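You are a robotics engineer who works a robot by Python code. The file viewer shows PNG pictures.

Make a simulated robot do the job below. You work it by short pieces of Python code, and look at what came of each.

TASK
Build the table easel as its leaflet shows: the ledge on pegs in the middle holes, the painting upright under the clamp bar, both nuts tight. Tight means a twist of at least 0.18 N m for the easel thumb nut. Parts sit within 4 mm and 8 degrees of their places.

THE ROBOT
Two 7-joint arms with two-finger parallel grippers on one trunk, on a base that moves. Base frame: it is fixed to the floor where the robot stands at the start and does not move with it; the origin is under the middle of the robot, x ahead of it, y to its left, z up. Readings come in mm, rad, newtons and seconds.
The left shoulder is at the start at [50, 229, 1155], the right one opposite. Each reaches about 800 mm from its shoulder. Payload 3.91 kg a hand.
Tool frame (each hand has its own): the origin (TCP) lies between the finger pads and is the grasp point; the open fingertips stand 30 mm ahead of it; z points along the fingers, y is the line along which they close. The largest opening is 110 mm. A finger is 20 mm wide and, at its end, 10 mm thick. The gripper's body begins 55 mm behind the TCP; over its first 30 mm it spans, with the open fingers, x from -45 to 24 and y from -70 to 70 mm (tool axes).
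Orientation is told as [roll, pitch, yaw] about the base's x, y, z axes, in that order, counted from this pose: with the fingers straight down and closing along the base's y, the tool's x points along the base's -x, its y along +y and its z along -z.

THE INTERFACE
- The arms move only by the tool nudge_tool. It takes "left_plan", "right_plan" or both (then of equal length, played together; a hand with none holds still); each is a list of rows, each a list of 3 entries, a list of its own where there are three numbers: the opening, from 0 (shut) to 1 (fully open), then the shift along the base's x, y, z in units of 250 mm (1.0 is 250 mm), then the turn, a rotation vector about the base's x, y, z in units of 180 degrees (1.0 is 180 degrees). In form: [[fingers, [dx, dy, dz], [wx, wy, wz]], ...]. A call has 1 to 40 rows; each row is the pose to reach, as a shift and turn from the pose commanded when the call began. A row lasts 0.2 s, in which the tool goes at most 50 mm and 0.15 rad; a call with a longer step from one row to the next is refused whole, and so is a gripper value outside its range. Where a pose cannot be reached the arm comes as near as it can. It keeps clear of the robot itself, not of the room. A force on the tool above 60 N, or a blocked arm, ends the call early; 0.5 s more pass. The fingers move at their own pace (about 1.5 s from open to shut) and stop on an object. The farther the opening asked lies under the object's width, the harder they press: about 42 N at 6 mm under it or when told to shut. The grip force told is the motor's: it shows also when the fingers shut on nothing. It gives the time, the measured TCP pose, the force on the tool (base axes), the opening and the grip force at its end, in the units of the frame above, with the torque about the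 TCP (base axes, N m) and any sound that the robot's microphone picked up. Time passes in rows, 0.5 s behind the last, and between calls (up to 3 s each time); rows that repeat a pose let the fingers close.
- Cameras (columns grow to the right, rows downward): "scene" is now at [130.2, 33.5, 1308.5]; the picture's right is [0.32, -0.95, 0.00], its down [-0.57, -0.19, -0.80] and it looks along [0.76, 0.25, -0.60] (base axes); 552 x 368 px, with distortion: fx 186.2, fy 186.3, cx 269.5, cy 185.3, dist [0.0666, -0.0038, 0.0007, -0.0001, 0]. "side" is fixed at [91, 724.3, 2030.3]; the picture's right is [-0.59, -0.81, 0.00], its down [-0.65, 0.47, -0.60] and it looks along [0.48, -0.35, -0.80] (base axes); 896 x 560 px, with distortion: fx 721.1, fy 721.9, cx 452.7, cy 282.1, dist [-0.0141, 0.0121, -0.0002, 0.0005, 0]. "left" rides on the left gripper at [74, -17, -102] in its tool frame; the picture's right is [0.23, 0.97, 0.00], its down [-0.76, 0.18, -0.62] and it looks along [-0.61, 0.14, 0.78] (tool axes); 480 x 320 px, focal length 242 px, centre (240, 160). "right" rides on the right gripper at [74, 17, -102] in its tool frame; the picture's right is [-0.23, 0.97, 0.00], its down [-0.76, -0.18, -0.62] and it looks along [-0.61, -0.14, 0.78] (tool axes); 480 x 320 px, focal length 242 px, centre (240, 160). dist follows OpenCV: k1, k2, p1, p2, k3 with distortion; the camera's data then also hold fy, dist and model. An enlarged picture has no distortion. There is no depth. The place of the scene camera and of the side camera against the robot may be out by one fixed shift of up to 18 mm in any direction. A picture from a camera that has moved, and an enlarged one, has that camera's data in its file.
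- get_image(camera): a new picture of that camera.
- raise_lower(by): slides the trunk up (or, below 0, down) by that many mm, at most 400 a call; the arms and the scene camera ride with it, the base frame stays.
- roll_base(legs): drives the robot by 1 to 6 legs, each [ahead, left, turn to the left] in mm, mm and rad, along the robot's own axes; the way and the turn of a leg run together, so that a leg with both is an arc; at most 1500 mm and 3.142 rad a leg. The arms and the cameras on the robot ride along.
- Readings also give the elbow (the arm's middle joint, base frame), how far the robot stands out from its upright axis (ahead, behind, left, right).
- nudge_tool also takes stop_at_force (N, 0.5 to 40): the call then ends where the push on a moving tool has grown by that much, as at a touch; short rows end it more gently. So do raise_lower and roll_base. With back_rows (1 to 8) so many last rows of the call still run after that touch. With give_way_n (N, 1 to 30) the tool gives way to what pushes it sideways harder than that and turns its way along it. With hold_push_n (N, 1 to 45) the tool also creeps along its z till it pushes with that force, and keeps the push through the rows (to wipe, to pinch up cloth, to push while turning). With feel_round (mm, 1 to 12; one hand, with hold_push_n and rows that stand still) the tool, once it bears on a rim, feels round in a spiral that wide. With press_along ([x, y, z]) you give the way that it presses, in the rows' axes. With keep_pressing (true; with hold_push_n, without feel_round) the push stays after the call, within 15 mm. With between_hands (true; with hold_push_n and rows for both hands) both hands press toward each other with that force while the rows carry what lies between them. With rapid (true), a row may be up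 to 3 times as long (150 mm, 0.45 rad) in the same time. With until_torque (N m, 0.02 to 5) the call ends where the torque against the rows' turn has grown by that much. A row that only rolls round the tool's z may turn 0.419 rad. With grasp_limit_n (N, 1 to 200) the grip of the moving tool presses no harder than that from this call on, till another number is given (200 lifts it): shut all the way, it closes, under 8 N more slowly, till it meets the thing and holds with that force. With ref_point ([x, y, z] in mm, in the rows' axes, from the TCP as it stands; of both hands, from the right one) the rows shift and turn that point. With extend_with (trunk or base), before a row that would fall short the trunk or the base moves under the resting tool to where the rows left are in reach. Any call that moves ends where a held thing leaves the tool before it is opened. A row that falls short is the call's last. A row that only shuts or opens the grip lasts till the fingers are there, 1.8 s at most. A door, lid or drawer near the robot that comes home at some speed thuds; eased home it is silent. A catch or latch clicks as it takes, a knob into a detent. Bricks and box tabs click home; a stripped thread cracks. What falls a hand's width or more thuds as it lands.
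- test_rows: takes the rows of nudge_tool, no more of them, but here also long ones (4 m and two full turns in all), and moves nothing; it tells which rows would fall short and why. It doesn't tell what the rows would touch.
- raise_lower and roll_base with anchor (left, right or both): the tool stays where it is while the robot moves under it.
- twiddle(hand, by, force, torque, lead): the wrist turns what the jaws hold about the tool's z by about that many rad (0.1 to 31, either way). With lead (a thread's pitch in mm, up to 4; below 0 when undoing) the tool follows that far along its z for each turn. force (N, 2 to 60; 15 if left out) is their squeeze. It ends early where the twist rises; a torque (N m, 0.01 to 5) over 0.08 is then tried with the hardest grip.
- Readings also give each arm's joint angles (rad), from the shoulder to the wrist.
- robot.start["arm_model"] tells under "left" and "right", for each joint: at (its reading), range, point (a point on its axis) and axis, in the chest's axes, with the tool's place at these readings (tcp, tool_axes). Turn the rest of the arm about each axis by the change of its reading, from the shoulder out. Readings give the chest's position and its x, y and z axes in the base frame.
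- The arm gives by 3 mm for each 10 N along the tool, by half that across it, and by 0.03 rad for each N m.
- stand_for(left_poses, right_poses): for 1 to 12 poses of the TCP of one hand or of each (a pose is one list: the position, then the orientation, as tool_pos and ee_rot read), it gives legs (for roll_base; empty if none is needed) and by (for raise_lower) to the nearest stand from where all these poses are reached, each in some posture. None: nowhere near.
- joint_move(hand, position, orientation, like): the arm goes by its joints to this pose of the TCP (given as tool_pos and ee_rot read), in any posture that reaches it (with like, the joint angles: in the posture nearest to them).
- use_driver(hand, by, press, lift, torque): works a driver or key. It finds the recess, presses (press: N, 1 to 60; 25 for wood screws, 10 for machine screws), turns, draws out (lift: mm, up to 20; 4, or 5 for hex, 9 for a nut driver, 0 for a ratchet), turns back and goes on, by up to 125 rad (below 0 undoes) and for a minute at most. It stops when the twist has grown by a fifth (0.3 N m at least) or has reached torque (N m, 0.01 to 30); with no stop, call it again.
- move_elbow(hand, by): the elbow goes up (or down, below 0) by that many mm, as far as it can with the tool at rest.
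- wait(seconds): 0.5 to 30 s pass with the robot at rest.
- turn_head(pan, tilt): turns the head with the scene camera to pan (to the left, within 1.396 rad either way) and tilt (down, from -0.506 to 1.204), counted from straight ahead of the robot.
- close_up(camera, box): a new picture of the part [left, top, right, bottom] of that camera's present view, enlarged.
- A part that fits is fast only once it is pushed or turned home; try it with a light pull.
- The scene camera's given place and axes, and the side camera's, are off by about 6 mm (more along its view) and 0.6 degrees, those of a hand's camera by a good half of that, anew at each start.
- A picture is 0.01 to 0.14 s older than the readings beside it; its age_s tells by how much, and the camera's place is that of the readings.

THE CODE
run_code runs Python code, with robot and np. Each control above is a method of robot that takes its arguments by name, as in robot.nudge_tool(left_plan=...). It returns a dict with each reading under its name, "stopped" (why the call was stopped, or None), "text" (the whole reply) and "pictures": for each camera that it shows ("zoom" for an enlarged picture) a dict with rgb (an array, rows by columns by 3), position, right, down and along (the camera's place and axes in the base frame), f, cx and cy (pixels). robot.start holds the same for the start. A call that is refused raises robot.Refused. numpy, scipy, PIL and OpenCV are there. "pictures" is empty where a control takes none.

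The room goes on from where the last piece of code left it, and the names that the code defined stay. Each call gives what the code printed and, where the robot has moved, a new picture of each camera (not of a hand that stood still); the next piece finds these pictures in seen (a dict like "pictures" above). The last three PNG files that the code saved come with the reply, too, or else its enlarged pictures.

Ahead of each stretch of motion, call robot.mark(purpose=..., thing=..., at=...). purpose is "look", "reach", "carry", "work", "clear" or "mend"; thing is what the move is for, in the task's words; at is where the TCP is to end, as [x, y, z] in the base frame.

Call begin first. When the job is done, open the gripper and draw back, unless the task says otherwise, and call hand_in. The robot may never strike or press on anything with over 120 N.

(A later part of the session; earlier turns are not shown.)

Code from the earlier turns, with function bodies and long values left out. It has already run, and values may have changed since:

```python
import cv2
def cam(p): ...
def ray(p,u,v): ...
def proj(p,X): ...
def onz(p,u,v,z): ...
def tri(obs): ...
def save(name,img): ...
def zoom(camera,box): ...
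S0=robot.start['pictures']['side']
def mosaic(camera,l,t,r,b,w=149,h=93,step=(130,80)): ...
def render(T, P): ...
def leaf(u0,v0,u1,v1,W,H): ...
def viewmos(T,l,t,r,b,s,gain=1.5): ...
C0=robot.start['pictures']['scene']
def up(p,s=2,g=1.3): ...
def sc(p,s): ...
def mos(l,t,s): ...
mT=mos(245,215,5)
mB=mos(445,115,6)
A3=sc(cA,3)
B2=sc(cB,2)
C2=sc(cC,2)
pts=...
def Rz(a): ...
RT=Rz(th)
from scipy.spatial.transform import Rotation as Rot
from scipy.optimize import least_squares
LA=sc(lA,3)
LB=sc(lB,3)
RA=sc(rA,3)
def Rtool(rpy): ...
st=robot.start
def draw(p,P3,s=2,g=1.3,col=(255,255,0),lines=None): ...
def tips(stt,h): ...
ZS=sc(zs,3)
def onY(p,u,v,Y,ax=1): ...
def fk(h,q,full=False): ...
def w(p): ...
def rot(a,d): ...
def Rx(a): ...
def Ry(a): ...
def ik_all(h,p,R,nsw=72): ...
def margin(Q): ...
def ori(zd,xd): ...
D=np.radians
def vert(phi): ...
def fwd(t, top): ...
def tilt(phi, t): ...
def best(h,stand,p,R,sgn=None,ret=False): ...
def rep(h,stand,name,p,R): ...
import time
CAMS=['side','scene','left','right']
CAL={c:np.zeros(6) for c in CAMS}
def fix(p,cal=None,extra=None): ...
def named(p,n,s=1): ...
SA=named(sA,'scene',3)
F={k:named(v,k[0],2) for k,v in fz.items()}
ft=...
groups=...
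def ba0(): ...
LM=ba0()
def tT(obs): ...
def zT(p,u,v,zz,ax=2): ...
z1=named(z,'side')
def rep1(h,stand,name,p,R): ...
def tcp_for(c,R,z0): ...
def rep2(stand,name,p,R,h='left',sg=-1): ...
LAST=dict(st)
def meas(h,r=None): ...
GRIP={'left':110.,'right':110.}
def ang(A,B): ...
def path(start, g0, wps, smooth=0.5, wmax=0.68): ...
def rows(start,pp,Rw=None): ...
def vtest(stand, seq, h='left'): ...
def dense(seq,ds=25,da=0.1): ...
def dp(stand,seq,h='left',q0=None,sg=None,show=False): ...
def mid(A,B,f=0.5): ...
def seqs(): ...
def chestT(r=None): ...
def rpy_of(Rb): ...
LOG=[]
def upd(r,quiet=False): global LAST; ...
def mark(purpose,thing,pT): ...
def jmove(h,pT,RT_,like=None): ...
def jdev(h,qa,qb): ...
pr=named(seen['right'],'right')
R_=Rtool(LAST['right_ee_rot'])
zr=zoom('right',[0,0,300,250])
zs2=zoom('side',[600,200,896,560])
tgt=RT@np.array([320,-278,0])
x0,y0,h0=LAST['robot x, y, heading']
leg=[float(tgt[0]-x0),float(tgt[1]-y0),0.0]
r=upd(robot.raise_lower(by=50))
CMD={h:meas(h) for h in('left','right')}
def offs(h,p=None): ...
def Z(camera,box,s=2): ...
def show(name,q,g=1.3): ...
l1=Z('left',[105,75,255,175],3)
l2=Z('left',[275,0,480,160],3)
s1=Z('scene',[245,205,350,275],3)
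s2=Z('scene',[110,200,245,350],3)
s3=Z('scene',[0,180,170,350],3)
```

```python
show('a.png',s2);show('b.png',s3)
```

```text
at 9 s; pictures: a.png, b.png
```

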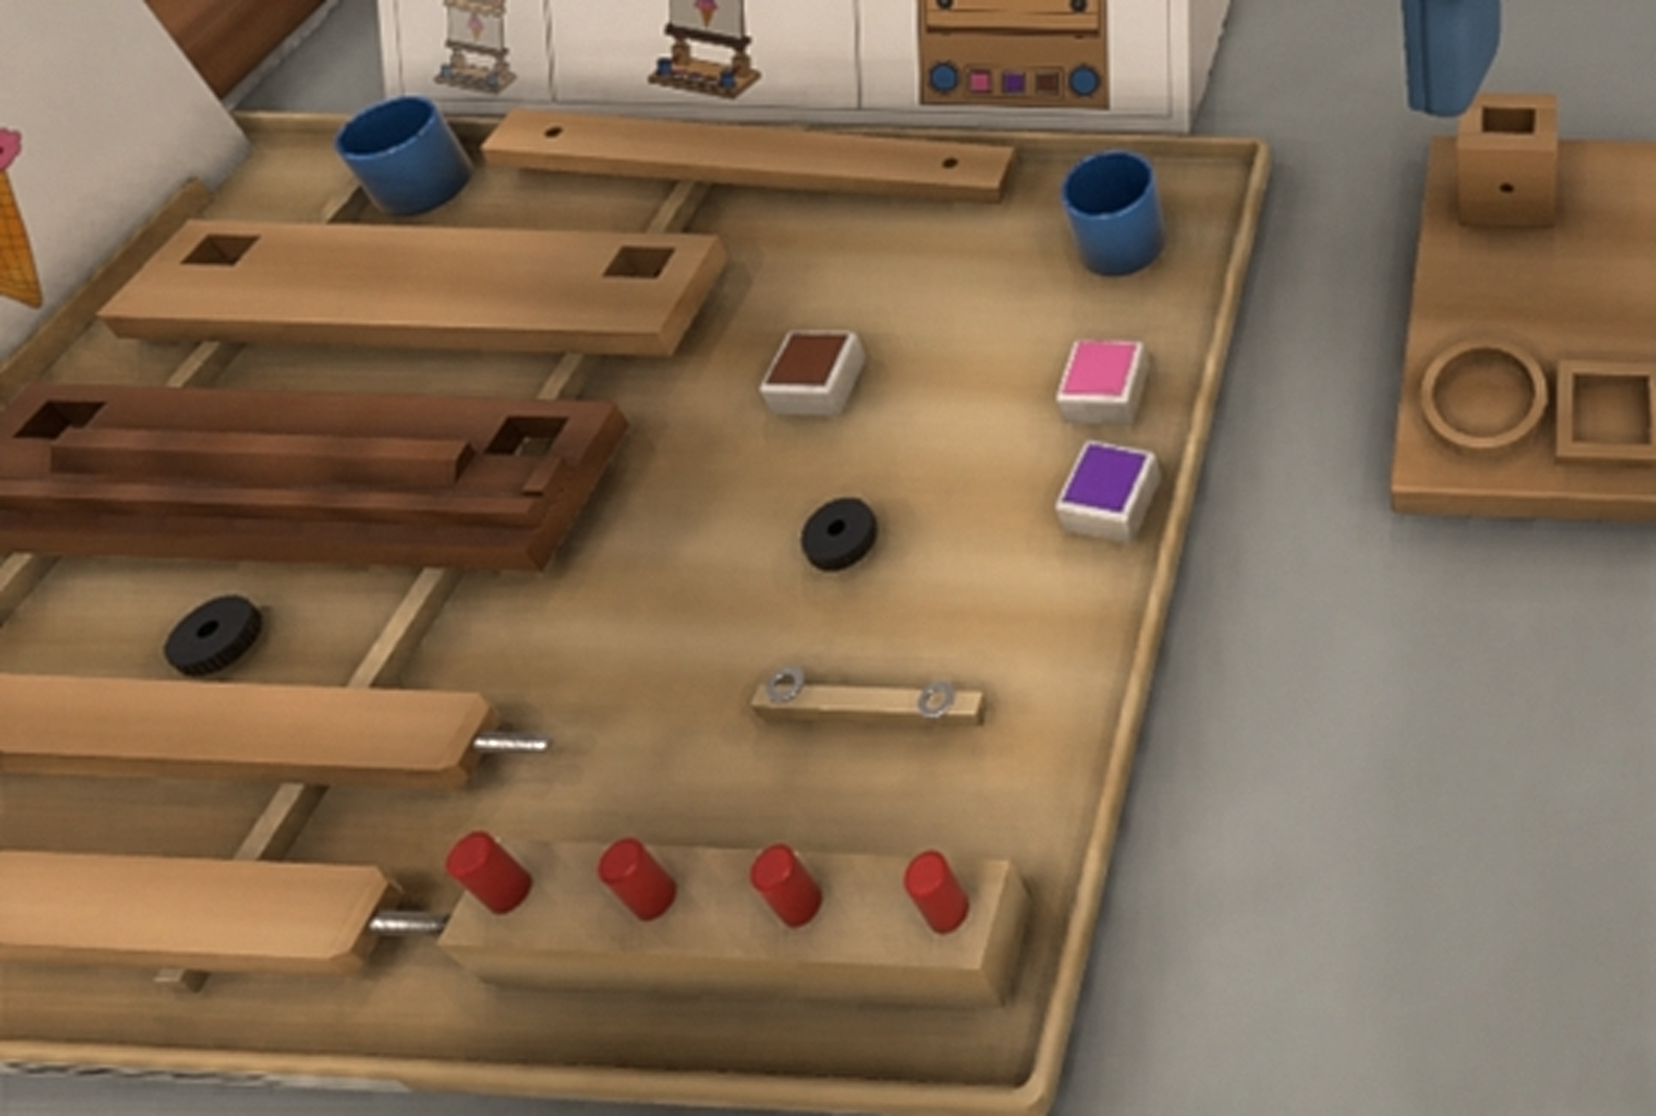

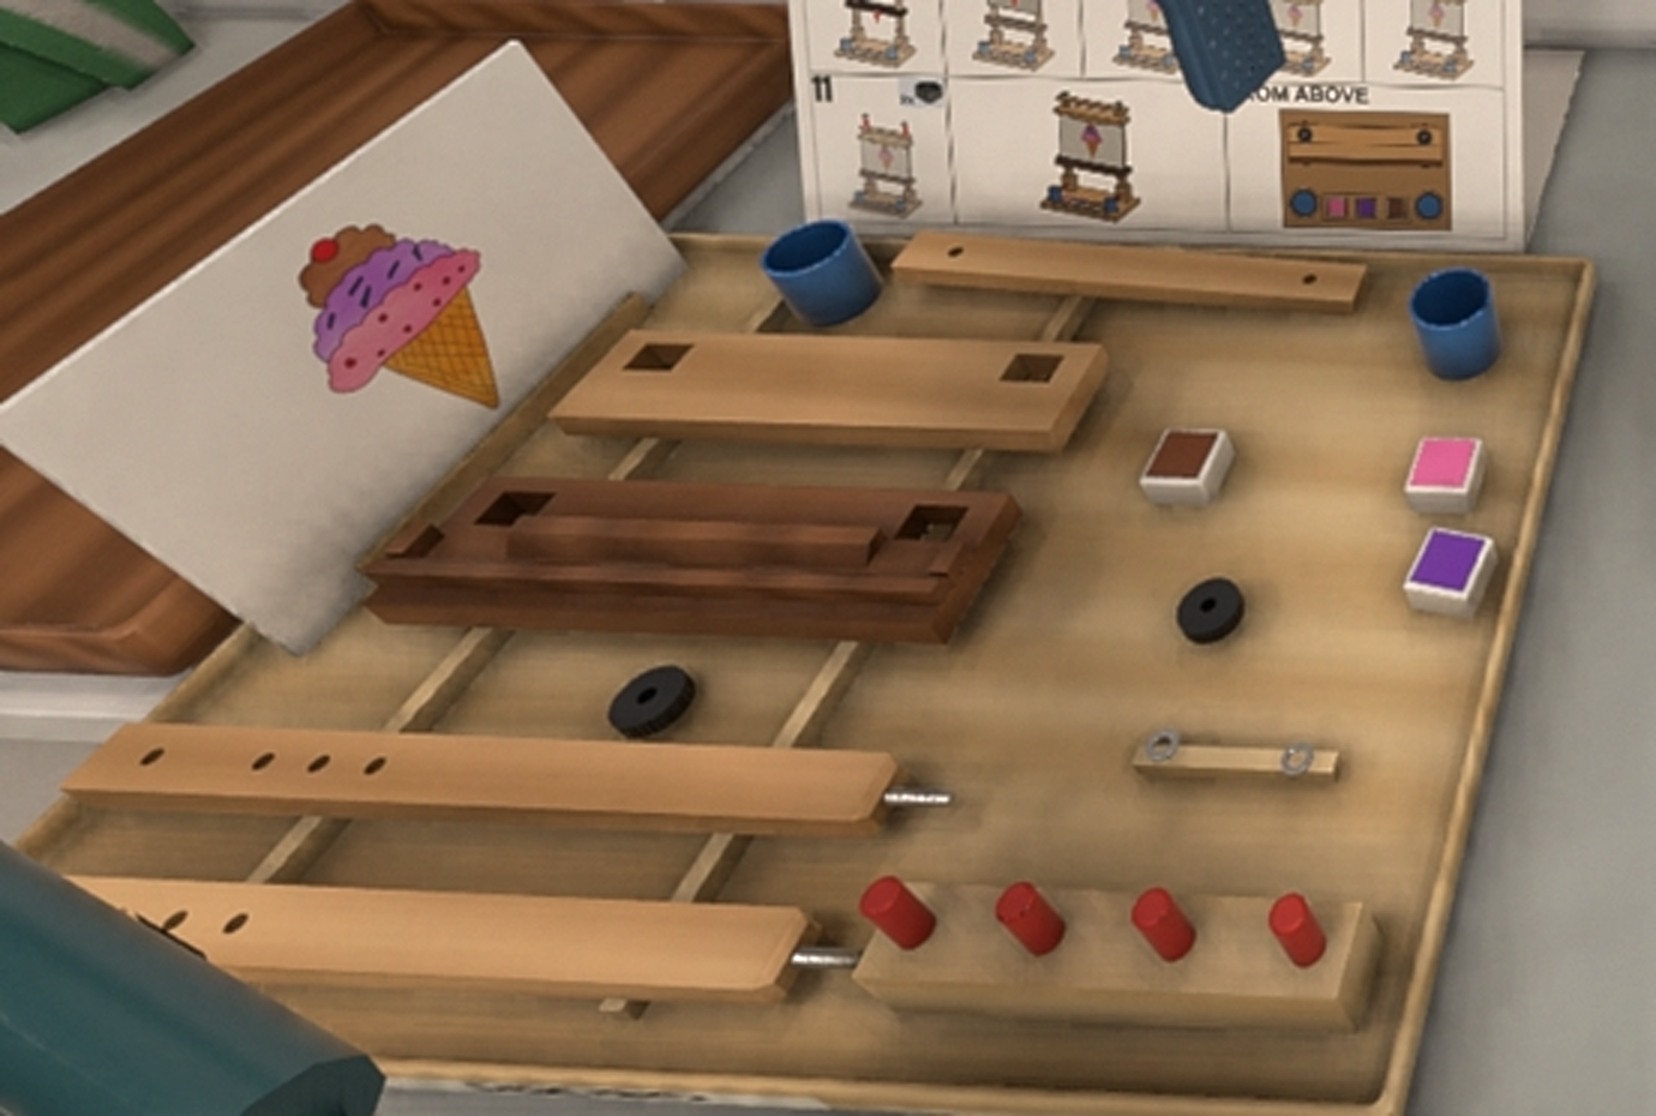

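```python
MNT0={}
for h in('left','right'):
    p=st['pictures'][h];A0=Rtool(st[h+'_ee_rot']).T@np.stack([p['right'],p['down'],p['along']],1);U,_,Vt=np.linalg.svd(A0)
    MNT0[h]=(np.array([74.,-17 if h=='left' else 17,-102]),U@Vt)
for d in (LA,LB,F['left',0],F['left',1]): d['tool']=meas('left',st);d['shot']=('left',0)
for d in (RA,F['right',0],F['right',1]): d['tool']=meas('right',st);d['shot']=('right',0)
for d in (A3,B2,C2,SA,ZS): d['shot']=('scene',0)
SHOT={}
def fixT(p,cal=None,shot=None):
    """calibrated camera in TABLE frame"""
    n=p['name'];c=(cal or CAL)[n];e=(SHOT if shot is None else shot).get(p.get('shot'))
    q={k:v for k,v in p.items()}
    dR=Rot.from_rotvec(c[:3]).as_matrix()
    if n in('left','right'):
        T,R=p['tool']
        if e is not None: T=T+e[3:];R=Rot.from_rotvec(e[:3]).as_matrix()@R
        pos=T+R@(MNT0[n][0]+c[3:]);A=R@MNT0[n][1]@dR;q['toolf']=(T,R)
    else:
        A=np.stack([p['right'],p['down'],p['along']],1);U,_,Vt=np.linalg.svd(A);A=RT.T@U@Vt@dR;pos=RT.T@(p['position']+c[3:])
        if e is not None: pos=pos+e[3:];A=Rot.from_rotvec(e[:3]).as_matrix()@A
    q['position']=pos;q['right'],q['down'],q['along']=A.T
    return q
def add(k,*o): pts.setdefault(k,[]).extend(o)
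add('sockLh',(l1,1144,678),(s1,370,307));add('sockRh',(l1,364,707),(s1,1237,333))
add('sLa',(l1,1195,773),(s1,318,194),(mB,221,461),(B2,284,232));add('sLb',(l1,1091,776),(s1,428,197),(mB,261,423),(B2,350,233))
add('sLc',(l1,1098,829),(s1,429,145),(mB,226,404),(B2,341,214));add('sLd',(l1,1199,825),(s1,321,142),(mB,186,442),(B2,278,213))
add('sRa',(l1,391,799),(s1,1192,219),(mB,512,180),(B2,779,239));add('sRb',(l1,289,802),(s1,1306,222),(mB,547,145),(B2,842,240))
add('sRc',(l1,312,856),(s1,1294,169),(mB,514,128),(B2,826,221));add('sRd',(l1,411,852),(s1,1183,166),(mB,478,162),(B2,763,220))
add('ringL',(l1,1136,283),(s1,324,725));add('ringR',(s1,1336,760),(mB,744,351))
add('pk1a',(l1,959,203),(s1,505,824),(mB,553,627),(B2,461,510));add('pk1d',(l1,978,335),(s1,507,686),(mB,484,588),(B2,437,462))
add('pk1b',(l1,816,209),(s1,666,830),(mB,601,576),(B2,549,513));add('pk1c',(l1,841,341),(s1,662,690),(mB,531,539),(B2,524,463))
add('pk2a',(l1,738,212),(s1,753,834),(mB,625,550));add('pk2b',(l1,596,218),(s1,917,841),(mB,671,503))
add('pk3b',(s1,1168,850),(mB,740,431));add('pk3c',(s1,1141,708),(mB,670,394))
add('wL',(l2,656,209),(s2,786,683));add('wR',(l2,473,208),(s2,936,698))
add('nutR',(l2,633,404),(s2,835,527));add('nutL',(l2,1387,209),(s2,207,628),(s3,646,694))
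add('topL',(l2,1095,871),(s2,553,132));add('topR',(s2,950,162))
add('pink',(l2,354,622),(s2,1102,369));add('purple',(l2,324,489),(s2,1108,477));add('brown',(l2,712,606),(s2,807,361),(mT,962,466))
add('cupR',(l2,382,846),(s2,1108,183));add('cupL',(l2,1318,856),(s2,388,131))
add('peg1',(s2,470,850));add('peg2',(s2,621,857));add('peg3',(s2,773,863));add('peg4',(s2,927,870))
add('u2h0',(s3,152,757));add('u2h1',(s3,263,761));add('u2h2',(s3,319,763));add('u2h3',(s3,375,765));add('u1h3',(s3,236,922))
groups+=[['sLa','sLb','sLc','sLd','sRa','sRb','sRc','sRd'],['pk1a','pk1b','pk1c','pk1d','pk2a','pk2b','pk3b','pk3c'],['ringL','ringR']];groups[5].append('brown')
from scipy.sparse import lil_matrix
def ba(verbose=True):
    global LM
    keys=list(pts);ki={k:i for i,k in enumerate(keys)}
    shots=sorted({p['shot'] for v in pts.values() for p,_,_ in v if p['name']!='side'}|{f[0]['shot'] for f in ft if f[0]['name']!='side'})
    X0=np.array([tri([(fixT(p),u,v) for p,u,v in pts[k]])[0] for k in keys])
    imgs={}
    for k in keys:
        for p,u,v in pts[k]: imgs.setdefault(id(p),[p,[],[]]);imgs[id(p)][1].append(ki[k]);imgs[id(p)][2].append((u,v))
    S=np.r_[[.01]*3,[1]*3];ns=len(shots)
    def unpack(x): return {c:x[6*i:6*i+6]*S for i,c in enumerate(CAMS)},x[24:27],{s:x[27+6*i:33+6*i]*S for i,s in enumerate(shots)},x[27+6*ns:].reshape(-1,3)
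    def res(x):
        cal,sh,shot,X=unpack(x);r=[]
        for p,idx,uv in imgs.values():
            q=fixT(p,cal,shot);dist=np.linalg.norm(X[idx]-q['position'],axis=1)
            sig=np.maximum(1.3,0.15*q['f']/dist);r.append(((proj(q,X[idx])-uv)/sig[:,None]).ravel())
        for p,u,v,h,t in ft:
            q=fixT(p,cal,shot)
            if p['name']==h: T,R=q['toolf']
            else: T,R=p.get('tools',{}).get(h) or meas(h,st)
            Xk=T+R@np.array(t);dist=np.linalg.norm(Xk-q['position'])
            r.append((proj(q,Xk)[0]-[u,v])*dist/q['f']/(0.35 if p['name']==h else 1.0))
        for g in groups:
            zz=X[[ki[k] for k in g],2];r.append((zz-zz.mean())/0.25)
        for c in CAMS:
            hc=c in('left','right')
            r.append(cal[c][:3]/(0.004 if hc else 0.007));r.append((cal[c][3:]-(0 if hc else sh))/(2.5 if hc else 4))
        for s in shots: r.append(shot[s][:3]/0.001);r.append(shot[s][3:]/0.6)
        r.append(sh/10)
        return np.concatenate(r)
    x0=np.r_[np.concatenate([CAL[c]/S for c in CAMS]),np.zeros(3),np.concatenate([SHOT.get(s,np.zeros(6))/S for s in shots]),X0.ravel()]
    s=least_squares(res,x0,loss='soft_l1',f_scale=2,max_nfev=25)
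    cal,sh,shot,X=unpack(s.x);CAL.update(cal);SHOT.update(shot);LM=dict(zip(keys,X))
    for c in CAMS: print(c,np.degrees(CAL[c][:3]),CAL[c][3:])
    for k in shots: print(k,np.degrees(shot[k][:3]),shot[k][3:])
    print('cost',s.cost,len(s.fun),np.abs(s.fun).max())
    if verbose:
        for k,X in LM.items(): print(k,X,np.round([np.linalg.norm(proj(fixT(p),X)[0]-[u,v]) for p,u,v in pts[k]],1))
CAL['left']=np.zeros(6);CAL['right']=np.zeros(6)
t0=time.time();ba();print(time.time()-t0)
```

```text
side [ 0.01  0.05 -0.29] [ 8.23 -8.97 -8.51]
scene [-0.25 -0.18 -0.01] [ 14.83  -3.63 -13.18]
left [-0.05 -0.27 -0.22] [-2.7  -1.05  1.2 ]
right [-0.07 -0.24  0.19] [ 0.06 -1.18 -1.15]
('left', 0) [-0.01 -0.02  0.01] [-0.    0.07  0.37]
('left', 3) [-0.    0.02  0.  ] [-0.01  0.01  0.27]
('right', 0) [-0.   -0.   -0.02] [ 0.08 -0.18 -0.08]
('scene', 0) [-0.02  0.03 -0.02] [ 0.36 -0.14  0.05]
('scene', 3) [ 0.02 -0.02  0.03] [-0.25  0.16 -0.12]
cost 64.915004971997 492 3.2571147830982192
u1h0 [621.07 347.3  832.28] [0.2 0.4 0.2]
u1h1 [621.15 303.59 832.25] [0.  0.1]
u1h2 [621.17 281.6  832.27] [0.2 0.2]
u1h3 [621.25 259.56 832.25] [0.4 0.6 0.2]
u2h0 [672.6  347.37 832.25] [0.4 0.5 0.6]
u2h1 [672.77 303.49 832.24] [0.4 0.5 0.1]
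u2h2 [672.9  281.59 832.26] [0.1 0.1 0.1]
u2h3 [673.06 259.67 832.26] [0.1 0.2 0.1]
topL [938.93 189.91 833.77] [0.8 0.9 0.9 1.2]
topR [941.04   1.1  818.43] [0.4 1.  0.6]
nutR [756.51 -20.64 817.38] [0.5 0.9 1.1 1.7]
nutL [709.69 190.86 817.44] [0.8 0.5 1.4 0.7 0.7 1. ]
wL [699.93 -25.66 815.18] [0.7 0.2 0.5 1.8 0.7]
wR [696.81 -80.55 815.13] [0.9 0.6 1.  1.3 1.5]
peg2 [627.44 -25.71 867.03] [0.9 0.4 0.4 0.6 0.2]
peg3 [627.63 -70.68 867.05] [0.8 0.1 0.4 0.6]
peg4 [ 627.69 -115.67  867.  ] [1.5 0.4 0.1 0.8]
pink [ 826.62 -104.59  822.53] [0.2 1.6 0.6 1. ]
purple [ 778.15 -119.85  822.57] [0.5 0.7 1.5 1.7]
cupR [906.46 -90.28 846.32] [0.7 1.7 1.  0.4]
cupL [927.07 258.78 846.23] [1.1 1.4 1.2 3.4]
sockLh [ 912.   -270.12  844.91] [0.5 0.3 1.1 0.9]
sockRh [ 911.99 -459.67  844.91] [0.3 0.6 0.7 0.3]
sockLc [ 912.04 -247.57  869.58] [1.4 1.5]
sockRc [ 912.46 -436.69  869.6 ] [2.  1.7]
baseFL [ 780.41 -230.57  816.61] [0.1 0.2]
baseFLb [ 780.88 -231.88  800.07] [0.1 0.1]
baseBL [ 968.03 -231.22  816.58] [0.2 0.2]
ringL [ 819.34 -264.93  825.69] [1.7 1.1 0.7 0.1]
peg1 [627.2   19.23 867.05] [0.7 0.3 0.5 1. ]
blkFL [613.55  33.23 837.82] [1.9 0.7 0.2]
blkFR [ 613.63 -129.59  837.81] [0.4 0.5 0.9]
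blkFRb [ 614.14 -130.09  804.44] [0.2 0.3]
blkFLb [613.31  32.69 804.45] [4.3 1.4 0.5]
sLa [ 921.6  -257.92  870.12] [0.8 1.7 0.9 2.8]
sLb [ 921.35 -282.26  870.24] [0.7 0.2 0.9 0.3]
sLc [ 937.15 -282.17  870.24] [0.8 0.6 0.6 1.1]
sLd [ 937.25 -257.97  870.14] [0.7 0.1 0.9 0.5]
sRa [ 921.14 -447.59  870.28] [1.5 1.  0.6 1.1]
sRb [ 921.18 -472.    870.29] [2.2 1.1 0.6 1.2]
sRc [ 937.28 -472.29  870.19] [1.1 1.  0.4 0.2]
sRd [ 937.29 -448.    870.14] [0.7 1.3 0.6 0.7]
ringR [ 819.5  -465.11  825.69] [0.5 1.1]
pk1a [ 799.04 -301.3   825.46] [0.4 0.2 1.  2. ]
pk1d [ 830.1 -301.4  825.4] [1.1 0.5 0.6 0.9]
pk1b [ 798.9 -332.5  825.5] [0.8 0.4 0.9 1.6]
pk1c [ 830.24 -332.63  825.44] [1.4 0.2 0.9 2.6]
pk2a [ 798.83 -349.27  825.44] [0.4 0.5 0.5]
pk2b [ 798.67 -380.59  825.36] [0.8 0.8 0.6]
pk3b [ 798.49 -428.66  825.41] [0.4 1. ]
pk3c [ 829.97 -428.55  825.4 ] [0.2 0.4]
brown [825.95  19.73 822.51] [0.9 1.2 0.2]
25.646368503570557
at 9 s; pictures: none, as the robot has not moved
```

```python
def tT(obs):
    X,e=tri([(fixT(p),u,v) for p,u,v in obs]);return X,np.round(e,1)
def zT(p,u,v,zz,ax=2):
    o,d=ray(fixT(p),u,v);return o+d*(zz-o[ax])/d[ax]
print('spacer L',[zT(mT,u,v,816.6) for u,v in [(708,1072),(695,1085),(873,1186),(860,1199)]])
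print('spacer R',[zT(mT,u,v,816.6) for u,v in [(985,764),(973,776)]])
print('u1 corners',[zT(mT,u,v,832.25) for u,v in [(761,1426),(816,1463),(1281,795),(1333,826)]])
print('rim',zT(mT,1100,1235,815),zT(s2,500,1060,815))
def stand_now():
    c,Rc=chestT();return [c[0],c[1],np.degrees(np.arctan2(Rc[1,0],Rc[0,0])),c[2]]
print(stand_now())
def sols(h,p,R):
    c,Rc=chestT();Q,E,d=ik_all(h,Rc.T@(np.array(p,float)-c),Rc.T@R,72);return Q,E@Rc.T+c
Ru=tilt(90,40)
pre=tcp_for([621.1,298,824.5],Ru,19)+[0,-20,75]
Q,E=sols('left',pre,Ru);q0=np.array(LAST['left_joint angles']);c,Rc=chestT()
for q,e in zip(Q,E):
    if margin(q)>0.2 and q[5]<0 and q[2]<0.3:
        dv,Ts=jdev('left',q0,q);print(q,np.round(e),round(dv),np.round(Rc@Ts[5]+c),round((Ts[:,2]+c[2]).min()))
```

```text
spacer L [array([735.39, 281.36, 816.6 ]), array([735.76, 288.08, 816.6 ]), array([660.57, 278.56, 816.6 ]), array([661.1 , 285.16, 816.6 ])]
spacer R [array([735.38, 119.68, 816.6 ]), array([735.75, 126.62, 816.6 ])]
u1 corners [array([631.36, 372.65, 832.25]), array([608.72, 370.97, 832.25]), array([633.66,  68.82, 832.25]), array([610.66,  67.63, 832.25])]
rim [586.38 243.18 815.  ] [591.82  10.94 815.  ]
[np.float64(321.74429432194546), np.float64(-280.6370237001407), np.float64(-16.202064631903394), np.float64(1204.1)]
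[ 2.03  2.34 -2.28  2.16  0.43 -1.64 -1.31] [ 329.  200. 1102.] 293 [ 856. -146. 1280.] 914
[ 1.94  2.29 -2.26  2.16  0.47 -1.61 -1.24] [ 334.  208. 1123.] 285 [ 854. -158. 1266.] 914
[ 1.85  2.24 -2.23  2.16  0.51 -1.57 -1.17] [ 341.  216. 1143.] 278 [ 850. -171. 1252.] 914
[ 1.75  2.19 -2.19  2.16  0.55 -1.53 -1.1 ] [ 350.  222. 1163.] 270 [ 846. -182. 1238.] 914
[ 1.64  2.15 -2.14  2.16  0.59 -1.49 -1.03] [ 360.  226. 1183.] 263 [ 841. -193. 1224.] 914
[ 1.52  2.11 -2.08  2.16  0.62 -1.44 -0.97] [ 371.  230. 1202.] 256 [ 835. -203. 1210.] 914
[ 1.38  2.08 -2.01  2.16  0.65 -1.4  -0.91] [ 383.  231. 1221.] 250 [ 829. -212. 1197.] 914
[ 1.23  2.05 -1.92  2.16  0.68 -1.35 -0.84] [ 397.  232. 1239.] 245 [ 822. -219. 1184.] 914
[ 1.07  2.03 -1.82  2.16  0.7  -1.3  -0.78] [ 411.  231. 1257.] 240 [ 815. -225. 1171.] 914
[ 0.9   2.01 -1.71  2.16  0.72 -1.25 -0.72] [ 427.  228. 1273.] 235 [ 808. -229. 1159.] 912
[ 0.72  2.   -1.59  2.16  0.74 -1.2  -0.66] [ 443.  224. 1288.] 231 [ 801. -231. 1148.] 903
[ 0.54  2.01 -1.47  2.16  0.75 -1.14 -0.59] [ 460.  219. 1302.] 227 [ 795. -231. 1137.] 896
[ 0.36  2.02 -1.36  2.16  0.76 -1.09 -0.53] [ 478.  212. 1315.] 223 [ 789. -229. 1126.] 890
[ 0.2   2.04 -1.25  2.16  0.77 -1.04 -0.47] [ 496.  204. 1326.] 219 [ 783. -225. 1115.] 886
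[ 0.05  2.07 -1.16  2.16  0.77 -0.98 -0.4 ] [ 514.  195. 1336.] 214 [ 778. -220. 1104.] 882
[-0.09  2.1  -1.08  2.16  0.77 -0.93 -0.33] [ 532.  185. 1344.] 208 [ 772. -213. 1093.] 879
[-0.22  2.14 -1.02  2.16  0.77 -0.87 -0.26] [ 551.  173. 1350.] 203 [ 766. -206. 1082.] 878
[-0.33  2.18 -0.96  2.16  0.76 -0.82 -0.19] [ 569.  161. 1355.] 197 [ 760. -199. 1071.] 877
[-0.44  2.22 -0.92  2.16  0.74 -0.77 -0.11] [ 587.  147. 1358.] 190 [ 753. -191. 1060.] 876
[-0.53  2.27 -0.89  2.16  0.71 -0.71 -0.02] [ 605.  133. 1360.] 184 [ 746. -182. 1049.] 877
[-0.62  2.32 -0.87  2.16  0.68 -0.66  0.08] [ 622.  118. 1359.] 177 [ 738. -173. 1038.] 875
at 9 s; pictures: none, as the robot has not moved
```

```python
C=[]
for P_ in ([700,120,1020],[700,180,1000],[660,230,980],[740,100,1040],[680,250,1000],[720,200,1020]):
  for t in (10,25,40):
   for ph in (90,110):
    R_=tilt(ph,t);Q,E=sols('left',P_,R_)
    for q,e in zip(Q,E):
        if margin(q)>0.25 and q[5]<-0.3 and q[2]<0.3 and q[1]<2.1:
            dv,Ts=jdev('left',q0,q);L=np.linalg.norm(np.diff(Ts,axis=0),axis=1).sum()
            C.append((dv,P_,t,ph,q,e,L,(Ts[:,2]+c[2]).min()))
C.sort(key=lambda c:c[0])
for c_ in C[:16]: print(round(c_[0]),c_[1:4],c_[4],np.round(c_[5]),round(c_[6]),round(c_[7]))
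```

```text
204 ([700, 180, 1000], 40, 90) [ 0.09  2.06 -0.66  2.24  1.16 -1.39 -0.62] [ 514.  193. 1340.] 855 989
209 ([740, 100, 1040], 25, 90) [-0.    2.09 -0.29  2.17  1.55 -1.38 -0.73] [ 529.  181. 1352.] 821 1040
209 ([700, 180, 1000], 25, 90) [ 0.38  2.09 -0.87  2.17  1.37 -1.21 -0.88] [ 472.  202. 1340.] 863 1000
209 ([720, 200, 1020], 40, 90) [ 0.12  2.09 -0.64  2.15  1.22 -1.36 -0.74] [ 509.  190. 1348.] 867 1009
210 ([700, 180, 1000], 40, 90) [ 0.21  2.   -0.72  2.24  1.13 -1.46 -0.65] [ 505.  204. 1322.] 878 991
210 ([700, 120, 1020], 10, 90) [ 0.55  2.07 -0.85  2.2   1.64 -1.24 -0.98] [ 453.  210. 1327.] 857 1020
211 ([700, 120, 1020], 25, 110) [ 0.08  2.09 -0.47  2.18  1.61 -1.38 -0.47] [ 515.  186. 1351.] 860 1017
212 ([740, 100, 1040], 40, 90) [-0.28  2.05 -0.03  2.2   1.38 -1.62 -0.55] [ 567.  173. 1335.] 830 1040
213 ([660, 230, 980], 40, 90) [ 0.42  2.08 -1.11  2.24  1.   -1.28 -0.69] [ 465.  206. 1332.] 881 965
215 ([740, 100, 1040], 25, 90) [ 0.04  2.01 -0.29  2.17  1.52 -1.45 -0.73] [ 526.  193. 1333.] 843 1040
216 ([700, 120, 1020], 25, 110) [ 0.16  2.02 -0.5   2.18  1.57 -1.46 -0.47] [ 510.  198. 1332.] 882 1017
216 ([700, 180, 1000], 25, 90) [ 0.5   2.04 -0.93  2.17  1.34 -1.29 -0.9 ] [ 464.  211. 1321.] 885 1000
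216 ([700, 180, 1000], 40, 90) [ 0.34  1.94 -0.8   2.24  1.1  -1.53 -0.69] [ 496.  213. 1303.] 900 994
217 ([700, 120, 1020], 10, 90) [ 0.68  2.03 -0.92  2.2   1.6  -1.32 -0.97] [ 448.  218. 1306.] 877 1020
217 ([720, 200, 1020], 40, 90) [ 0.22  2.03 -0.69  2.15  1.19 -1.44 -0.77] [ 501.  201. 1331.] 890 1011
217 ([700, 120, 1020], 10, 110) [ 0.5   2.06 -0.8   2.16  1.69 -1.28 -0.66] [ 463.  209. 1327.] 876 1020
at 9 s; pictures: none, as the robot has not moved
```

```python
C=[]
for P_ in ([760,60,1000],[800,0,1000],[800,80,1000],[760,140,980],[780,0,950],[740,80,950],[700,160,950]):
  for t in (0,15,30):
   for ph in (90,):
    R_=tilt(ph,t);Q,E=sols('left',P_,R_)
    for q,e in zip(Q,E):
        if margin(q)>0.25 and q[5]<-0.3 and q[2]<0.3 and q[1]<2.1 and q[0]>0.3:
            dv,Ts=jdev('left',q0,q);L=np.linalg.norm(np.diff(Ts,axis=0),axis=1).sum()
            C.append((dv,P_,t,ph,q,e,L,(Ts[:,2]+c[2]).min()))
C.sort(key=lambda c:c[0])
seenk=set()
for c_ in C:
    k=(tuple(c_[1]),c_[2])
    if k in seenk: continue
    seenk.add(k);print(round(c_[0]),c_[1:4],c_[4],np.round(c_[5]),round(c_[6]),round(c_[7]))
Rs_=tilt(-90,-30);Rt_=fwd(30,True)
for X,Y in((621,-460),(673,-270)):
    print(dp(stand_now(),[CMD['left'],([720,0,1100],vert(225)),([640,200,950],Rs_),(tcp_for([X,260,826],Rs_,16),Rs_),([X+40,240,930],Rs_),([830,30,1030],mid(Rs_,Rt_)),(tcp_for([929,Y,1030],Rt_,16),Rt_),(tcp_for([929,Y,930],Rt_,16),Rt_)],q0=q0)[0])
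```

```text
209 ([700, 160, 950], 15, 90) [ 0.42  1.99 -0.99  2.12  1.4  -1.08 -0.91] [ 480.  213. 1311.] 867 950
210 ([700, 160, 950], 0, 90) [ 0.33  2.09 -1.01  2.01  1.84 -0.83 -1.3 ] [ 478.  202. 1338.] 867 950
217 ([700, 160, 950], 30, 90) [ 0.45  1.86 -0.96  2.19  1.11 -1.4  -0.69] [ 498.  221. 1274.] 901 950
217 ([740, 80, 950], 0, 90) [ 0.47  1.81 -0.85  2.06  1.59 -1.15 -0.95] [ 505.  222. 1262.] 882 950
223 ([740, 80, 950], 15, 90) [ 0.45  1.67 -0.75  2.13  1.3  -1.46 -0.74] [ 526.  221. 1225.] 913 950
228 ([780, 0, 950], 0, 90) [ 2.03  1.44 -2.28  2.01  1.51 -1.31 -0.73] [ 572.  203. 1217.] 876 950
229 ([780, 0, 950], 15, 90) [ 1.86  1.31 -2.14  2.04  1.37 -1.5  -0.54] [ 608.  181. 1222.] 888 950
231 ([760, 60, 1000], 0, 90) [ 0.47  1.75 -0.63  2.04  1.65 -1.36 -0.92] [ 514.  222. 1251.] 901 1000
232 ([740, 80, 950], 30, 90) [ 1.82  1.49 -2.16  2.15  1.11 -1.72 -0.59] [ 560.  209. 1204.] 921 950
233 ([780, 0, 950], 30, 90) [ 1.9   1.11 -2.28  2.02  1.32 -1.62 -0.38] [ 650.  145. 1240.] 898 950
235 ([760, 140, 980], 15, 90) [ 0.36  1.82 -0.68  1.98  1.45 -1.34 -0.96] [ 510.  219. 1271.] 925 980
237 ([760, 140, 980], 0, 90) [ 0.32  1.94 -0.74  1.88  1.81 -1.1  -1.23] [ 500.  213. 1302.] 909 980
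240 ([800, 0, 1000], 30, 90) [ 2.06  1.09 -2.3   1.98  1.42 -1.69 -0.47] [ 647.  143. 1265.] 907 1000
240 ([800, 0, 1000], 15, 90) [ 2.05  1.27 -2.2   1.98  1.48 -1.58 -0.61] [ 611.  177. 1243.] 901 1000
246 ([800, 0, 1000], 0, 90) [ 1.87  1.43 -1.94  1.96  1.58 -1.49 -0.77] [ 577.  200. 1215.] 910 1000
250 ([760, 140, 980], 30, 90) [ 0.88  1.63 -1.11  2.04  1.11 -1.7  -0.84] [ 526.  222. 1211.] 979 980
266 ([800, 80, 1000], 15, 90) [ 1.43  1.5  -1.49  1.92  1.34 -1.69 -0.87] [ 559.  210. 1200.] 979 1000
267 ([800, 80, 1000], 0, 90) [ 0.37  1.61 -0.45  1.86  1.59 -1.49 -1.02] [ 535.  219. 1215.] 966 1000
0.05023105254260199
0.05033907225417968
at 9 s; pictures: none, as the robot has not moved
```

```python
C=[]
for P_ in ([621,250,950],[621,260,940],[621,240,960]):
    Q,E=sols('left',P_,Ru)
    for q,e in zip(Q,E):
        if margin(q)>0.2 and q[5]<-0.3 and q[2]<0.3:
            dv,Ts=jdev('left',q0,q);L=np.linalg.norm(np.diff(Ts,axis=0),axis=1).sum()
            if dv<215: print(P_,round(dv),q,np.round(e),round(L),round((Ts[:,2]+c[2]).min()))
```

```text
[621, 250, 950] 213 [ 0.47  2.11 -1.34  2.26  0.84 -1.17 -0.61] [ 454.  208. 1332.] 874 929
[621, 250, 950] 208 [ 0.32  2.13 -1.25  2.26  0.85 -1.11 -0.55] [ 471.  199. 1346.] 857 924
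[621, 250, 950] 204 [ 0.19  2.15 -1.18  2.26  0.86 -1.05 -0.49] [ 488.  190. 1358.] 840 920
[621, 250, 950] 199 [ 0.06  2.19 -1.11  2.26  0.86 -0.99 -0.43] [ 506.  179. 1369.] 822 917
[621, 250, 950] 194 [-0.05  2.22 -1.06  2.26  0.86 -0.93 -0.37] [ 524.  167. 1377.] 803 914
[621, 250, 950] 189 [-0.16  2.26 -1.02  2.26  0.85 -0.87 -0.3 ] [ 542.  154. 1384.] 784 913
[621, 250, 950] 183 [-0.26  2.3  -0.98  2.26  0.84 -0.81 -0.23] [ 560.  140. 1390.] 764 911
[621, 250, 950] 177 [-0.35  2.35 -0.95  2.26  0.82 -0.75 -0.15] [ 578.  125. 1393.] 746 911
[621, 260, 940] 213 [ 0.29  2.11 -1.27  2.22  0.83 -1.07 -0.54] [ 477.  200. 1342.] 866 913
[621, 260, 940] 208 [ 0.16  2.13 -1.19  2.22  0.83 -1.01 -0.48] [ 494.  191. 1353.] 849 909
[621, 260, 940] 203 [ 0.03  2.16 -1.12  2.22  0.83 -0.95 -0.41] [ 512.  181. 1363.] 831 906
[621, 260, 940] 198 [-0.09  2.2  -1.07  2.22  0.83 -0.89 -0.35] [ 531.  169. 1371.] 813 903
[621, 260, 940] 192 [-0.2   2.24 -1.02  2.22  0.82 -0.84 -0.28] [ 549.  156. 1377.] 794 902
[621, 260, 940] 187 [-0.3   2.28 -0.98  2.22  0.8  -0.78 -0.2 ] [ 567.  143. 1381.] 775 900
[621, 260, 940] 181 [-0.4   2.32 -0.95  2.22  0.78 -0.72 -0.12] [ 585.  128. 1384.] 757 900
[621, 240, 960] 214 [ 0.64  2.11 -1.41  2.3   0.85 -1.27 -0.68] [ 432.  214. 1319.] 882 946
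[621, 240, 960] 209 [ 0.49  2.12 -1.32  2.3   0.86 -1.21 -0.62] [ 448.  207. 1335.] 866 941
[621, 240, 960] 205 [ 0.35  2.14 -1.24  2.3   0.88 -1.15 -0.56] [ 465.  198. 1350.] 850 936
[621, 240, 960] 200 [ 0.22  2.17 -1.16  2.3   0.88 -1.08 -0.51] [ 482.  188. 1363.] 832 932
[621, 240, 960] 195 [ 0.1   2.21 -1.1   2.3   0.89 -1.02 -0.45] [ 499.  177. 1374.] 814 928
[621, 240, 960] 190 [-0.02  2.24 -1.05  2.3   0.89 -0.96 -0.39] [ 517.  165. 1384.] 794 926
[621, 240, 960] 185 [-0.12  2.28 -1.01  2.3   0.88 -0.9  -0.32] [ 534.  152. 1391.] 774 924
[621, 240, 960] 179 [-0.22  2.33 -0.97  2.3   0.87 -0.83 -0.26] [ 552.  137. 1398.] 755 923
at 9 s; pictures: none, as the robot has not moved
```

```python
print('paint top far',tT([(mos(245,330,8)|{'name':'side'},80,207),(s3,516,41)]),'bottom near',tT([(mos(245,330,8)|{'name':'side'},934,1113),(s3,297,652)]))
M2=mos(245,330,8)|{'name':'side'}
print('far bottom',zT(s3,688,268,804.5),'near top',zT(M2,856,802,964),zT(M2,843,813,964),zT(M2,62,216,964))
print('leaflet',tT([(z1,693,272),(s2,1188,128)]),tT([(z1,557,15),(SA,1393,368)]))
sc0=named(seen['scene'],'scene') if False else dict(seen['scene'],name='scene',shot=('scene',3))
sd0=dict(S0,name='side')
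print('bin',tT([(sd0,588,120),(sc0,376,237)]),tT([(sd0,629,80),(sc0,452,237)]))
OB={'table':([560,-820,780],[1190,405,800]),'tray':([586,-143,800],[972,392,815]),
'u1':([609,40,816],[633,373,832.5]),'u2':([661,40,816],[685,373,832.5]),'pegblock':([613,-130,804],[641,33,838]),
'ledge':([734,83,816],[793,324,843]),'clamp':([826,83,810],[877,324,834]),'topbar':([927,-24,804],[953,215,836]),
'cupL':([907,239,804],[947,279,846.5]),'cupR':([886,-110,804],[926,-70,846.5]),
'painting':([724,362,804],[952,372,966]),'base':([780,-500,800],[968,-230,826]),
'sockL':([912,-292,817],[947,-248,870.3]),'sockR':([912,-482,817],[947,-438,870.3]),'bin':([570,-810,800],[880,-570,880]),
'lefttable':([560,420,700],[1190,1200,880])}
for i,Y in enumerate((19.2,-25.7,-70.7,-115.7)): OB['peg%d'%(i+1)]=([621.5,Y-6,838],[633.5,Y+6,867])
def boxpts(lo,hi,n=(3,3,3)): return np.stack(np.meshgrid(*[np.linspace(a,b,k) for a,b,k in zip(lo,hi,n)]),-1).reshape(-1,3)
def handpts(g):
    P=[];r=[]
    for s in(1,-1):
        P+=[boxpts([-10,s*g/2,5],[10,s*(g/2+10),30],(3,2,4)),boxpts([-11,s*g/2,-55],[11,s*(g/2+16),5],(3,2,5))]
    w_=max(60,g/2+16);P+=[boxpts([-24,-w_,-100],[24,w_,-55],(3,9,3)),boxpts([-45,-30,-100],[-24,30,-55],(2,5,3))]
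    P=np.vstack(P);r=np.zeros(len(P))
    S=np.array([[0,0,-115,42],[0,0,-150,42],[0,0,-190,55],[84,-19,-115,27],[60,-14,-125,14]],float)
    return np.vstack([P,S[:,:3]]),np.r_[r,S[:,3]]
def clear(poses,held=None,skip=(),lim=25):
    out={}
    for i,(p,R,g) in enumerate(poses):
        P,r=handpts(g);n0=len(P)
        if held is not None: P=np.vstack([P,held]);r=np.r_[r,np.zeros(len(held))]
        W=P@R.T+p
        ds={}
        for k,(lo,hi) in OB.items():
            if k in skip: continue
            q=np.maximum(np.array(lo)-W,W-np.array(hi));ds[k]=np.linalg.norm(np.maximum(q,0),axis=1)+np.minimum(q.max(1),0)-r
        n=np.array([-249.,0,152]);n/=np.linalg.norm(n);dl=(W-[975,0,812])@n
        ds['leaflet']=np.maximum(dl,np.maximum(np.maximum(-103-W[:,1],W[:,1]-300),W[:,2]-1066))-r
        for k,d in ds.items():
            j=int(d.argmin())
            if d[j]<lim and d[j]<out.get(k,(1e9,))[0]: out[k]=(round(float(d[j]),1),i,'held' if j>=n0 else tuple(np.round(P[j]).astype(int).tolist()))
    return out
qa=np.array([-0.02,2.24,-1.05,2.3,0.89,-0.96,-0.39])
poses=[]
for f in np.linspace(0,1,21):
    T,R_=fk('left',q0+(qa-q0)*f);poses.append((Rc@T+c,Rc@R_,110))
print(np.round([p[0] for p in poses[::2]]));print(clear(poses,lim=80))
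```

```text
paint top far (array([947.36, 362.04, 964.08]), array([0.6, 0.6])) bottom near (array([724.77, 362.3 , 807.05]), array([1., 1.]))
far bottom [947.96 361.63 804.5 ] near top [724.26 362.15 964.  ] [724.7  365.47 964.  ] [948.15 366.11 964.  ]
leaflet (array([ 979.82, -104.33,  805.74]), array([0.4, 0.4])) (array([1128.94, -103.72, 1063.06]), array([0.1, 0.1]))
bin (array([ 861.37, -608.45,  863.12]), array([3.2, 3.2])) (array([ 864.66, -814.05,  865.84]), array([6.5, 6.5]))
[[ 669. -215. 1198.]
 [ 641. -235. 1171.]
 [ 633. -252. 1170.]
 [ 657. -259. 1173.]
 [ 706. -246. 1160.]
 [ 761. -207. 1120.]
 [ 800. -139. 1057.]
 [ 803.  -46.  988.]
 [ 765.   58.  937.]
 [ 698.  159.  924.]
 [ 620.  239.  958.]]
{'tray': (55.6, 17, (-10, -65, 30)), 'ledge': (32.2, 16, (-10, -65, 30)), 'table': (70.6, 17, (-10, -65, 30)), 'u2': (38.8, 17, (-10, -65, 30)), 'u1': (47.5, 18, (-10, -65, 30))}
at 9 s; pictures: none, as the robot has not moved
```

```python
P_=np.array([624,250,970.]);Q,E=sols('left',P_,Ru);cand=[]
for q,e in zip(Q,E):
    if margin(q)>0.15 and q[5]<-0.3 and q[2]<0.3:
        dv,Ts=jdev('left',q0,q)
        if dv<190: cand.append((dv,q))
dv,qa=max(cand,key=lambda c:c[0]);print(dv,qa)
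poses=[]
for f in np.linspace(0,1,21):
    T,R_=fk('left',q0+(qa-q0)*f);poses.append((Rc@T+c,Rc@R_,110))
print(clear(poses,lim=60))
mark('reach','upright',tcp_for([621.1,298,824.5],Ru,19))
r=jmove('left',P_,Ru,qa)
```

```text
186.28788549245238 [-0.08  2.31 -1.04  2.28  0.92 -0.87 -0.39]
{'ledge': (36.4, 16, (-10, -65, 30)), 'u2': (44.8, 17, (-10, -65, 30)), 'u1': (55.8, 18, (-10, -65, 30))}
t 13.2 stopped: None | L [623.93 249.78 969.8 ] dcmd [-0.07 -0.22 -0.2 ] drot [ 0.22 -0.22  0.09] gap 110.0 gripF 0.1
   F [ 0.71  0.63 -0.7 ] M [ 0.01 -0.04  0.  ] q [-0.07  2.3  -1.04  2.27  0.91 -0.88 -0.39] elbow [ 523.  149. 1399.] chest z 1205.5
at 13 s; pictures: scene, left, side
```

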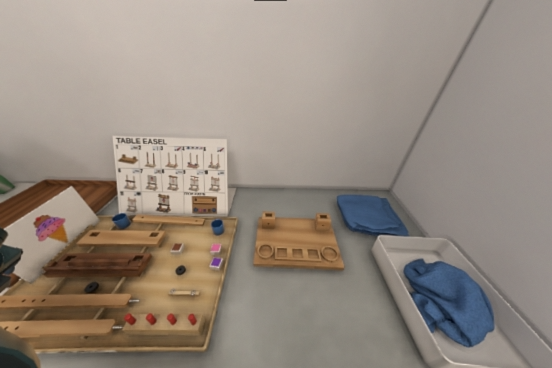

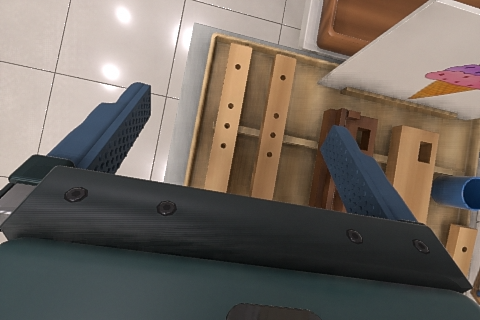

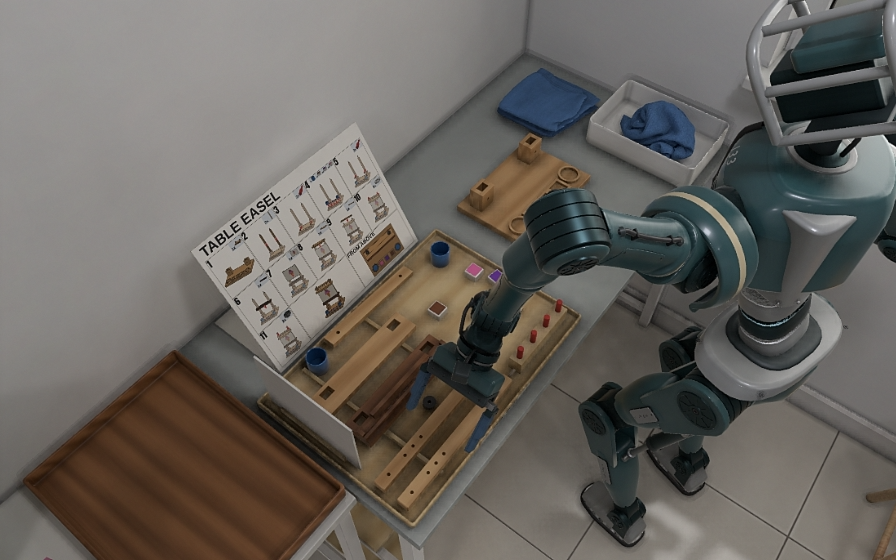

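```python
def ZP(camera,P,s=2,pad=6,minw=None):
    """zoom that covers the table-frame points P"""
    g=robot.get_image(camera=camera)['pictures'][camera];g=dict(g,name=camera,shot=(camera,len(LOG)))
    if camera in('left','right'): g['tool']=meas(camera)
    uv=proj(fixT(g),P);H,W,_=g['rgb'].shape
    lo=uv.min(0)-pad;hi=uv.max(0)+pad;cc=(lo+hi)/2;hw=np.maximum((hi-lo)/2,[W/12,H/12])
    lo=np.clip(cc-hw,0,[W,H]-2*hw);lo=np.maximum(lo,0);hi=np.minimum(lo+2*hw,[W,H])
    return Z(camera,[lo[0],lo[1],hi[0],hi[1]],s)
def plane(qs,o,eu,ev,hu,hv,s=10,g=1.3,grid=10,marks=(),lines=(),lab=None):
    """rectify onto the plane o+u*eu+v*ev (u to the right, v up); s px per mm"""
    if isinstance(qs,dict): qs=[qs]
    o=np.array(o,float);eu=np.array(eu,float);ev=np.array(ev,float)
    U,V=np.meshgrid(np.arange(-hu*s,hu*s+1)/s,-np.arange(-hv*s,hv*s+1)/s)
    im=np.clip(render([fixT(q) for q in qs],o+U[...,None]*eu+V[...,None]*ev)*float(g),0,255).astype(np.uint8)
    px=lambda P:(int(round(((np.array(P)-o)@eu+hu)*s*16)),int(round((hv-(np.array(P)-o)@ev)*s*16)))
    for L in lines:
        for a,b in zip(L[:-1],L[1:]): cv2.line(im,px(a),px(b),(0,255,0),1,cv2.LINE_AA,4)
    for m in marks: cv2.circle(im,px(m),32,(0,255,255),-1,cv2.LINE_AA,4)
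    if grid:
        for k in range(-int(hu//grid),int(hu//grid)+1):
            x=int((k*grid+hu)*s);cv2.line(im,(x,0),(x,10),(255,255,0),1);cv2.putText(im,str(k*grid),(x-10,24),0,0.45,(255,255,0),1,cv2.LINE_AA)
        for k in range(-int(hv//grid),int(hv//grid)+1):
            y=int((hv-k*grid)*s);cv2.line(im,(0,y),(10,y),(255,255,0),1);cv2.putText(im,str(k*grid),(12,y+5),0,0.45,(255,255,0),1,cv2.LINE_AA)
    if lab: cv2.putText(im,lab,(50,im.shape[0]-10),0,0.6,(255,255,255),1,cv2.LINE_AA)
    return im
def top(qs,o,hu,hv,**k): return plane(qs,o,[0,-1,0],[1,0,0],hu,hv,**k)
def rect(c,hx,hy,a=0):
    return [np.array(c)+Rz(D(a))@[sx*hx,sy*hy,0] for sx,sy in((1,1),(1,-1),(-1,-1),(-1,1),(1,1))]
def circ(c,r,eu=(1,0,0),ev=(0,1,0)): return [np.array(c)+r*(np.cos(t)*np.array(eu)+np.sin(t)*np.array(ev)) for t in np.linspace(0,2*np.pi,33)]
l3=Z('left',[190,35,400,175],3);show('a.png',l3,1.1)
l3b=Z('left',[200,35,300,160],3)
save('b.png',top(l3b,[647,310,832.25],70,45,s=10,g=1.1,marks=[LM[k] for k in LM if k[:1]=='u']))
def ttest(seq,h='left'):
    r=robot.test_rows(**{h+'_plan':rows(CMD[h],[(np.array(p,float),R,GRIP[h]) for p,R in seq])});return r['text']
Rf=fwd(40,False)
g1=tcp_for([621.1,298,824.5],Ru,19)
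print(ttest([(g1+[0,0,40],Ru),(g1,Ru),(g1+[10,0,60],Ru),([680,250,940],mid(Ru,Rf,0.1)),([830,30,1010],mid(Ru,Rf)),(tcp_for([929,-300,1000],Rf,19),Rf),(tcp_for([929,-460,980],Rf,19),Rf),(tcp_for([929,-460,894],Rf,19),Rf)]))
```

```text
every row is in reach
at 13 s; pictures: scene, side, a.png, b.png
```

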